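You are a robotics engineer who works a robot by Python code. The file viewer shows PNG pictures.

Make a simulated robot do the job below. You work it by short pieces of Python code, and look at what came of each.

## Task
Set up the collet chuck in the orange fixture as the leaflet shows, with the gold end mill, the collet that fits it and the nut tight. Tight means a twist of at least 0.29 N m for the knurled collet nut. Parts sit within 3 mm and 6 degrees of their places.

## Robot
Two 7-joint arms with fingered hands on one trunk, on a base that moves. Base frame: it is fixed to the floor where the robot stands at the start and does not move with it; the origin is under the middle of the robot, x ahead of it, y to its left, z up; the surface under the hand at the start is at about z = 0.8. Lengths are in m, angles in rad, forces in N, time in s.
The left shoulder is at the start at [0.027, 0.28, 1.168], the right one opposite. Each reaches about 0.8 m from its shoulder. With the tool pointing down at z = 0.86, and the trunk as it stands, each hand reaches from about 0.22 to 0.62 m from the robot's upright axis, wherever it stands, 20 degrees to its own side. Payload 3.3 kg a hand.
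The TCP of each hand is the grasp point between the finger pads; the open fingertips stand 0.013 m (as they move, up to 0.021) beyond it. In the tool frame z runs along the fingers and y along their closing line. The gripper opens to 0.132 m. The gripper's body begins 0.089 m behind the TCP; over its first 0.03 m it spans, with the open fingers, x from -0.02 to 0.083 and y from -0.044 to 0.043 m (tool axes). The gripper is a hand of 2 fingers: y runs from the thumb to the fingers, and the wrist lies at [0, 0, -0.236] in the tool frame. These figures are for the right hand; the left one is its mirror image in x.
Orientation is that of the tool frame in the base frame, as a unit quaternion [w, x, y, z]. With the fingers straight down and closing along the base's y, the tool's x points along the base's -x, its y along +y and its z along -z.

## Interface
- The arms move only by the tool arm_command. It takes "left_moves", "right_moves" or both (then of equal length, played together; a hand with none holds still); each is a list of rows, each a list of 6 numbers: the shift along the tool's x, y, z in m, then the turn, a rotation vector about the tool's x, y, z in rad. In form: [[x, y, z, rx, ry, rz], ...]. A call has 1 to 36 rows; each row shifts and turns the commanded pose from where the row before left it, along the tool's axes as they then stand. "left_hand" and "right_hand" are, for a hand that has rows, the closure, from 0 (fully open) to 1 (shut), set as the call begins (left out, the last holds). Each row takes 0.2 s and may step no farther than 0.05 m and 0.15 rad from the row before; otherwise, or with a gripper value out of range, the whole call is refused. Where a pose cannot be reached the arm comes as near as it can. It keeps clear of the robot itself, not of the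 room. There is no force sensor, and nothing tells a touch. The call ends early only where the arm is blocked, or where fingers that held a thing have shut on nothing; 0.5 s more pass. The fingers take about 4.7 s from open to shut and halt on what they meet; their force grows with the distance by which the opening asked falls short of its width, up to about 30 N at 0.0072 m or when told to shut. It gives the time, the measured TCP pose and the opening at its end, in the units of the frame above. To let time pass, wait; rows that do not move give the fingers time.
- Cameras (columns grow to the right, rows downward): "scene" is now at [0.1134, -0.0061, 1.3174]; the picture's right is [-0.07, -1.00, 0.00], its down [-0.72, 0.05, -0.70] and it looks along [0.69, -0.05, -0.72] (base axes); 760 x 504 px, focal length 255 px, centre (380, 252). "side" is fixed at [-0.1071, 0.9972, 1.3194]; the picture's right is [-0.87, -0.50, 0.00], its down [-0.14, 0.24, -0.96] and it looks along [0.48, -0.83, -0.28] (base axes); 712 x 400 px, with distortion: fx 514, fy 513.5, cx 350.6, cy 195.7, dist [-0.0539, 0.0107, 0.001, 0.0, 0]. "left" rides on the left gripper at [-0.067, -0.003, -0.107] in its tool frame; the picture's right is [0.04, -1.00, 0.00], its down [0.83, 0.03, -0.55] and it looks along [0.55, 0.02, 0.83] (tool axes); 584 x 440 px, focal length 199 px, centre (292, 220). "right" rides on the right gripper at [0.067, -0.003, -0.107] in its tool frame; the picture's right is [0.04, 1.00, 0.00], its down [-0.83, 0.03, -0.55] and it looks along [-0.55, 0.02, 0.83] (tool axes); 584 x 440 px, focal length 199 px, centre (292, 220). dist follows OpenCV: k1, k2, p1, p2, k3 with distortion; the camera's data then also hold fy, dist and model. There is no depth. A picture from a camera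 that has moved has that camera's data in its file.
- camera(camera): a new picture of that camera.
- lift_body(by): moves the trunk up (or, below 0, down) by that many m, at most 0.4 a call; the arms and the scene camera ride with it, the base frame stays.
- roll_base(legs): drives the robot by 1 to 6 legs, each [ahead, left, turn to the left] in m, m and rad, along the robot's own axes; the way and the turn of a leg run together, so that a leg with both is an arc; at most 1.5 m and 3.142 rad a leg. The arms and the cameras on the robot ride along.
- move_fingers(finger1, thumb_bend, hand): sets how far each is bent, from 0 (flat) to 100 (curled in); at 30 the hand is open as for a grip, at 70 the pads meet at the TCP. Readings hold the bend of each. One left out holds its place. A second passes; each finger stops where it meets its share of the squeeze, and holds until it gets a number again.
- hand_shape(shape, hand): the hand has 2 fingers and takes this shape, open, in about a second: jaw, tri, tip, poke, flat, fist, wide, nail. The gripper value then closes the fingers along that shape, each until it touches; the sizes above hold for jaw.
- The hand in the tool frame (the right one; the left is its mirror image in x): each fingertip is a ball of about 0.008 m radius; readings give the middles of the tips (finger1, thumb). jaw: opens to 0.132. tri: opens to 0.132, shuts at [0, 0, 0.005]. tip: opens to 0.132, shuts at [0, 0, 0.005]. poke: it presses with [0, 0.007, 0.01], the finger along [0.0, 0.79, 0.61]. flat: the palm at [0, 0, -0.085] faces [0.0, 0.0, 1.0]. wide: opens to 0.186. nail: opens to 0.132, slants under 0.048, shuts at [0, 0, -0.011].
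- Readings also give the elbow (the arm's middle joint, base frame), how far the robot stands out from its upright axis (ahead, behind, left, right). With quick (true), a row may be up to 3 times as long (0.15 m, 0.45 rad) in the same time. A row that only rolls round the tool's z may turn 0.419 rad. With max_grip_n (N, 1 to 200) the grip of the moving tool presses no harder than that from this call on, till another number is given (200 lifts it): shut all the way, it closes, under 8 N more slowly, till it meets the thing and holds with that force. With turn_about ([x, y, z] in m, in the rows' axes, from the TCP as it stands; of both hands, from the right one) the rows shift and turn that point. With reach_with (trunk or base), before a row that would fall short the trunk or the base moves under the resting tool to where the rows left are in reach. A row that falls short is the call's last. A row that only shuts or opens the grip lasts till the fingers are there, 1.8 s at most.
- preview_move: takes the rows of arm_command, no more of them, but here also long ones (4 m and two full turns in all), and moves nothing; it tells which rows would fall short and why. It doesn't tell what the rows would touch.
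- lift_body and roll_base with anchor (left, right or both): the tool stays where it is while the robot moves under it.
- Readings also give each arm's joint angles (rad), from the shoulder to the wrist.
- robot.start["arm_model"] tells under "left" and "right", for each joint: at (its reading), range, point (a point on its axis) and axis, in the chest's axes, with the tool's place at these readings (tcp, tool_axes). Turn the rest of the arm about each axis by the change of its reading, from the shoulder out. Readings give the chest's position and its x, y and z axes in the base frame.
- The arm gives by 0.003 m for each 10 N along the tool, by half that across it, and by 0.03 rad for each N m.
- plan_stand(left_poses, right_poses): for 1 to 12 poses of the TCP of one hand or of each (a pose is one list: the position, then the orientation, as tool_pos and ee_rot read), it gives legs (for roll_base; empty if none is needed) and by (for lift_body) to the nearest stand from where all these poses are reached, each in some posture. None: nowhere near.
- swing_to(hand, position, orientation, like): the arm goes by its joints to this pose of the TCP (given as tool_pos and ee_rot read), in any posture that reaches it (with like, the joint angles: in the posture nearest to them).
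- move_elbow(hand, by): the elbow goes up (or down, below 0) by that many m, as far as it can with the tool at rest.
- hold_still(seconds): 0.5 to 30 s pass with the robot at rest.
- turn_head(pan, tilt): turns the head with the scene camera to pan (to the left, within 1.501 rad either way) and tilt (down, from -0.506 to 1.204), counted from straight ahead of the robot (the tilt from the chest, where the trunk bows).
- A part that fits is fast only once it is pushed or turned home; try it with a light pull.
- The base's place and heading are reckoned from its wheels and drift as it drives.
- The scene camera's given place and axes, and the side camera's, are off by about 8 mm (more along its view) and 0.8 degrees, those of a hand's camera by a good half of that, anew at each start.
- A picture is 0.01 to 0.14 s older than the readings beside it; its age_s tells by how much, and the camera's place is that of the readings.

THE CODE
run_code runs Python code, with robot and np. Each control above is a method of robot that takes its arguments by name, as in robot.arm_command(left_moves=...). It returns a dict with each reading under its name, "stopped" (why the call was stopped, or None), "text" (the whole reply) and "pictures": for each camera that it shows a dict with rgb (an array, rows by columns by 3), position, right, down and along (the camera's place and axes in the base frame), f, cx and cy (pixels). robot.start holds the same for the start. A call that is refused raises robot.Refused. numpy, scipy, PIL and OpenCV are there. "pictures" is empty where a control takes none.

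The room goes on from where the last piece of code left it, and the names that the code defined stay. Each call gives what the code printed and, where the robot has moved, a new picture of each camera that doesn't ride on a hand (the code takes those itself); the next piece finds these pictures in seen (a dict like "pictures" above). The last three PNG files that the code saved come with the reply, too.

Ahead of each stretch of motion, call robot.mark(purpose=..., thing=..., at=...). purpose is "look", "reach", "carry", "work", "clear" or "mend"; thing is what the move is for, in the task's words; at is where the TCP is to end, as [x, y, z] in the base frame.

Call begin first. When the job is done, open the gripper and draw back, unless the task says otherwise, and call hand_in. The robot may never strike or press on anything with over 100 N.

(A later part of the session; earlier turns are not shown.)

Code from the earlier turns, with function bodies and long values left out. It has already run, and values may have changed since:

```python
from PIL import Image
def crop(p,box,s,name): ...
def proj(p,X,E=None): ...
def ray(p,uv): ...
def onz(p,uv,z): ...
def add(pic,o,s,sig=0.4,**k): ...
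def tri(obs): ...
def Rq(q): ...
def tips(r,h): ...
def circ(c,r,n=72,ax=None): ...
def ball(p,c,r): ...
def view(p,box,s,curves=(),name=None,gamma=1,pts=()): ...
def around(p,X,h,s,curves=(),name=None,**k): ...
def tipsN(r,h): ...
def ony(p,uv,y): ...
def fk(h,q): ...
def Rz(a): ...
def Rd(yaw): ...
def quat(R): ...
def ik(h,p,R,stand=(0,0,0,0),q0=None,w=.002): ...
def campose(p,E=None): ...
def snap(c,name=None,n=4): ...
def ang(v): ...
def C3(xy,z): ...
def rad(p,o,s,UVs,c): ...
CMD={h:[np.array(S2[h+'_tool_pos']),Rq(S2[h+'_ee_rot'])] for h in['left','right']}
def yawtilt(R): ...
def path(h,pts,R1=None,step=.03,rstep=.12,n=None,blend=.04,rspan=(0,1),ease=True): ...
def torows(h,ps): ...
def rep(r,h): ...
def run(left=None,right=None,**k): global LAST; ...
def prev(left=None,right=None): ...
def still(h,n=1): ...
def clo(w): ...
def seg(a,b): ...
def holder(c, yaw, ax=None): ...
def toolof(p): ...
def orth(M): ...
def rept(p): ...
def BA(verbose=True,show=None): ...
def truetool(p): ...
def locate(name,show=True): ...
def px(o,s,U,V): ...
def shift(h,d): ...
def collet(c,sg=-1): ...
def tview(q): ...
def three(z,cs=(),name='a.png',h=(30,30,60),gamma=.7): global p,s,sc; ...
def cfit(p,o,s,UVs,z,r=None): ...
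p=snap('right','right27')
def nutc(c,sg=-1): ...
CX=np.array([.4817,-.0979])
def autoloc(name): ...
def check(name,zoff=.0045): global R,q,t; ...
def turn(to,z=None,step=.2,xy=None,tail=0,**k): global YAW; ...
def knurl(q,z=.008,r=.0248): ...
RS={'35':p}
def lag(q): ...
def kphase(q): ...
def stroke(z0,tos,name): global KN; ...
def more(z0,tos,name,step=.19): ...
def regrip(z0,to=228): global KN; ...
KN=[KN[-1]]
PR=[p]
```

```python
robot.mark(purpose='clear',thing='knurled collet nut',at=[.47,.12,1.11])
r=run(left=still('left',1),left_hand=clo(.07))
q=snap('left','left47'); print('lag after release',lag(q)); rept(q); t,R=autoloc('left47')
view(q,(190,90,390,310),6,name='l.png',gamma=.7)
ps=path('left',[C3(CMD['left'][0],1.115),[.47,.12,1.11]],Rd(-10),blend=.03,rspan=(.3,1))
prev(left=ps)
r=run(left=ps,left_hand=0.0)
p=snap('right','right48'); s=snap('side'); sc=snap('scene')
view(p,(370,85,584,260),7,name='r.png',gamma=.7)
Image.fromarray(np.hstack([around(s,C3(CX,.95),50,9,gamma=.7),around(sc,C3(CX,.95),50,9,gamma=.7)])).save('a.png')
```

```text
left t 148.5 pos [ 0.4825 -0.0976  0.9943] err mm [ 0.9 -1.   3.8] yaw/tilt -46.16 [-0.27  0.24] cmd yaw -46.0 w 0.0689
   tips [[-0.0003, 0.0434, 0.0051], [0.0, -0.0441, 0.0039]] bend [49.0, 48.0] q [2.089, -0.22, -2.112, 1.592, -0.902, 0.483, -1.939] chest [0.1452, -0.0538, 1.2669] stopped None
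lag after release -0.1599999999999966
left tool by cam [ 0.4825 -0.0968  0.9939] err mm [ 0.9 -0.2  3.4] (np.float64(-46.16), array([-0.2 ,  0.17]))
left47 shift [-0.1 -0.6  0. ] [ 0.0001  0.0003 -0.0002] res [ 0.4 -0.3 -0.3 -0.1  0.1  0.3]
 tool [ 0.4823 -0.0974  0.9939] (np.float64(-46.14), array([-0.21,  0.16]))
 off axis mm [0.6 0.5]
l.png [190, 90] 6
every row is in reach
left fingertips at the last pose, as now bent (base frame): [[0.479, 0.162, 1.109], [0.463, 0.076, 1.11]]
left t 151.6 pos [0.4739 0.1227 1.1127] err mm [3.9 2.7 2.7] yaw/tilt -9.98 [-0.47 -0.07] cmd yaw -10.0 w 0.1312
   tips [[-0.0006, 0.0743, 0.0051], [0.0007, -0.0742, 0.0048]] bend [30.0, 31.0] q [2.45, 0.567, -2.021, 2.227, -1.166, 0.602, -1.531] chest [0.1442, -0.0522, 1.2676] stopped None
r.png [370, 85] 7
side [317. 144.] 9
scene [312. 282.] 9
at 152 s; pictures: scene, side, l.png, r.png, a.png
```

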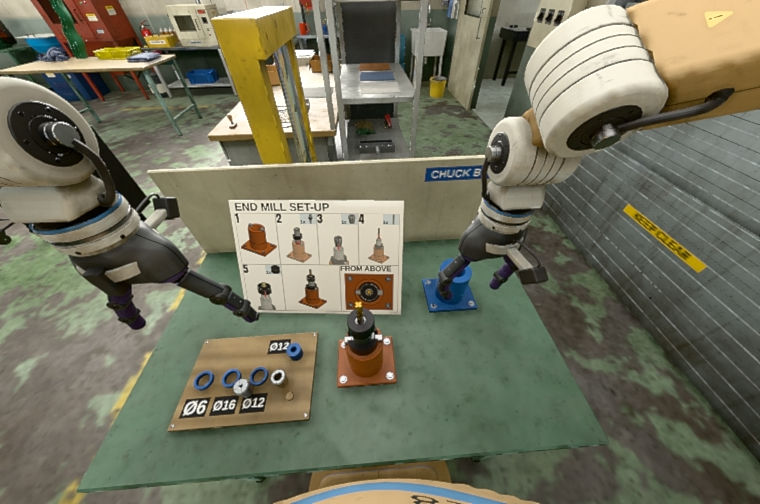

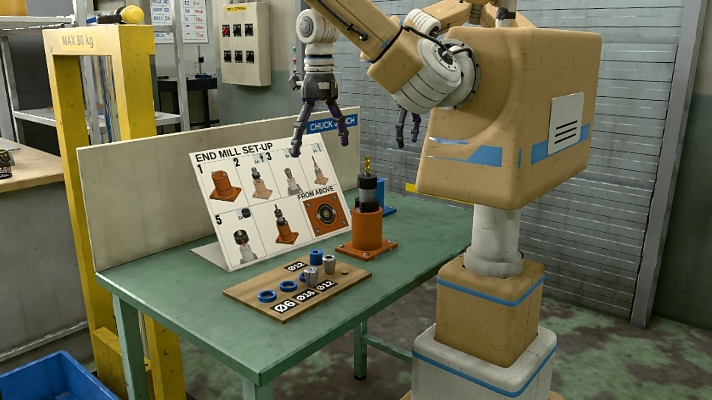

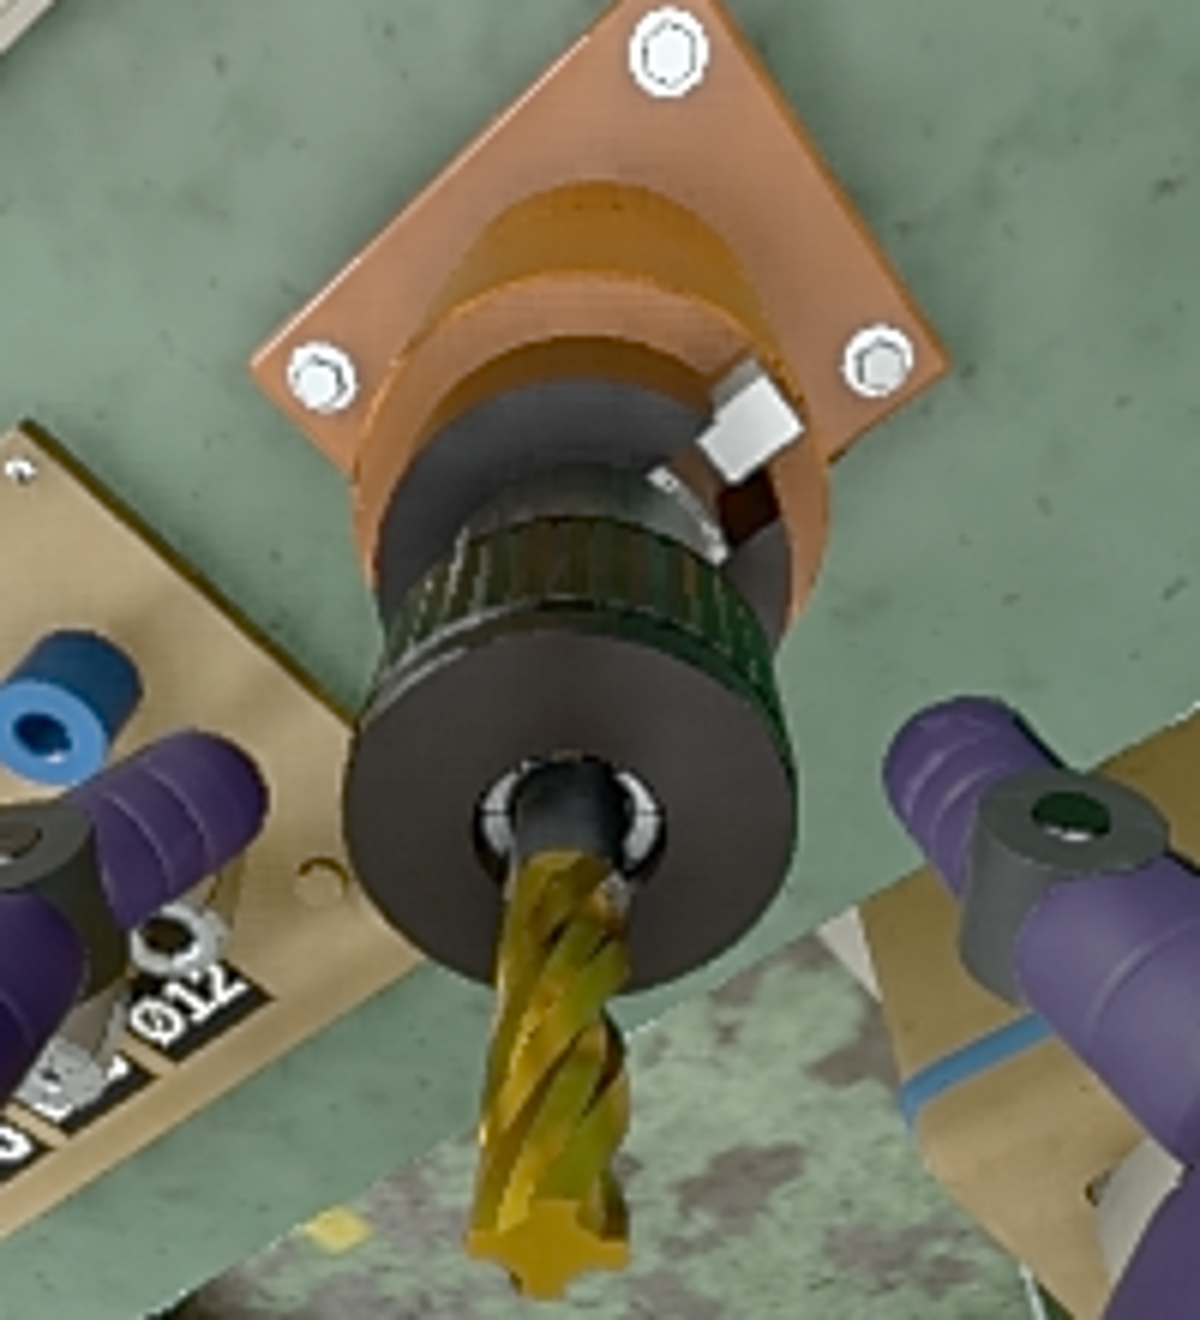

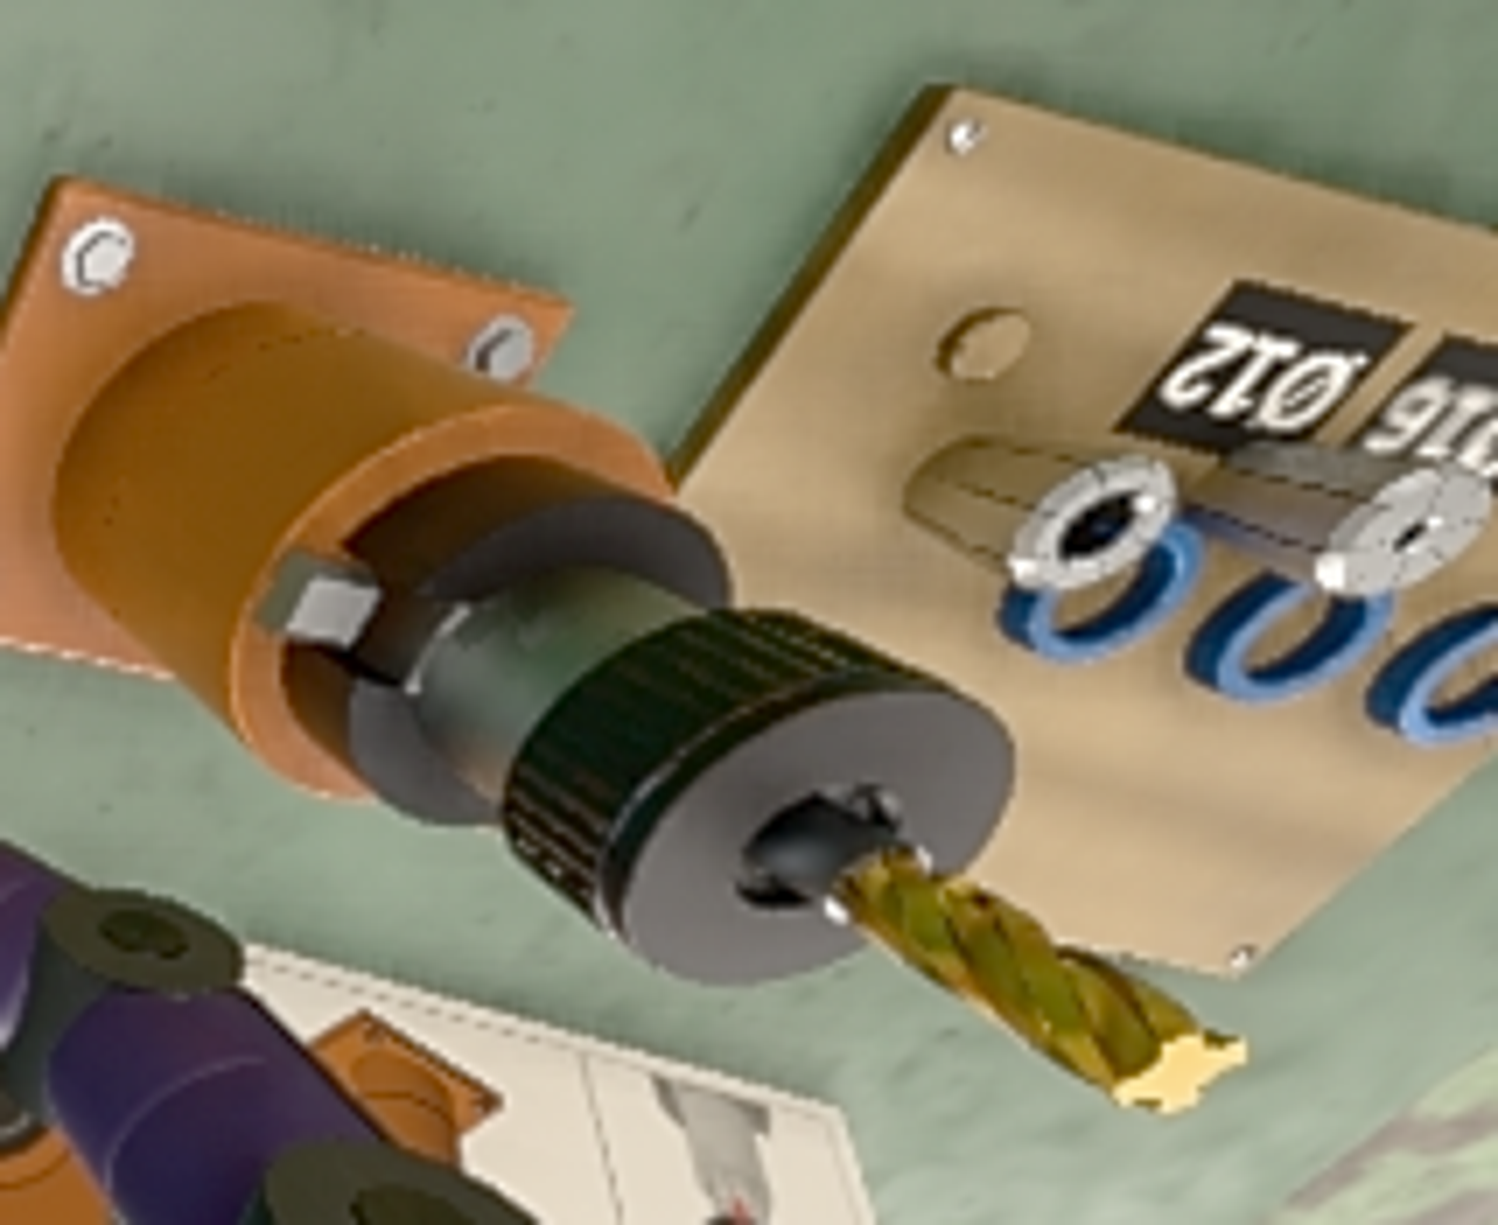

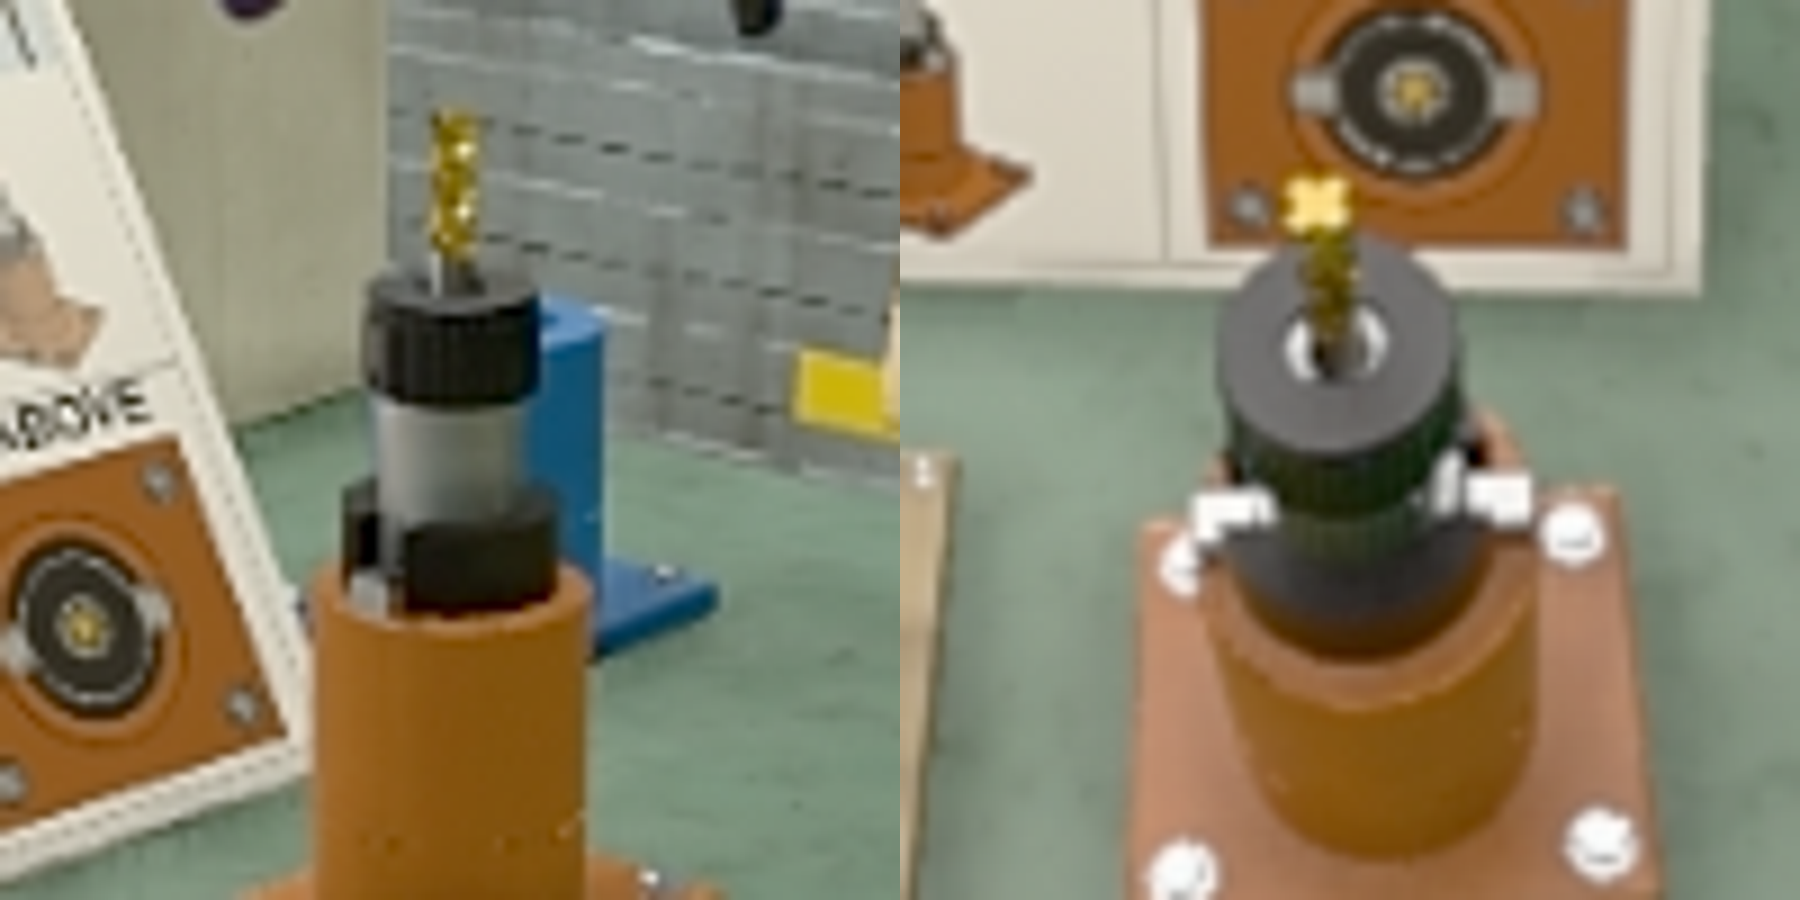

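Request:
hand_in()

```text
Handed in.
```

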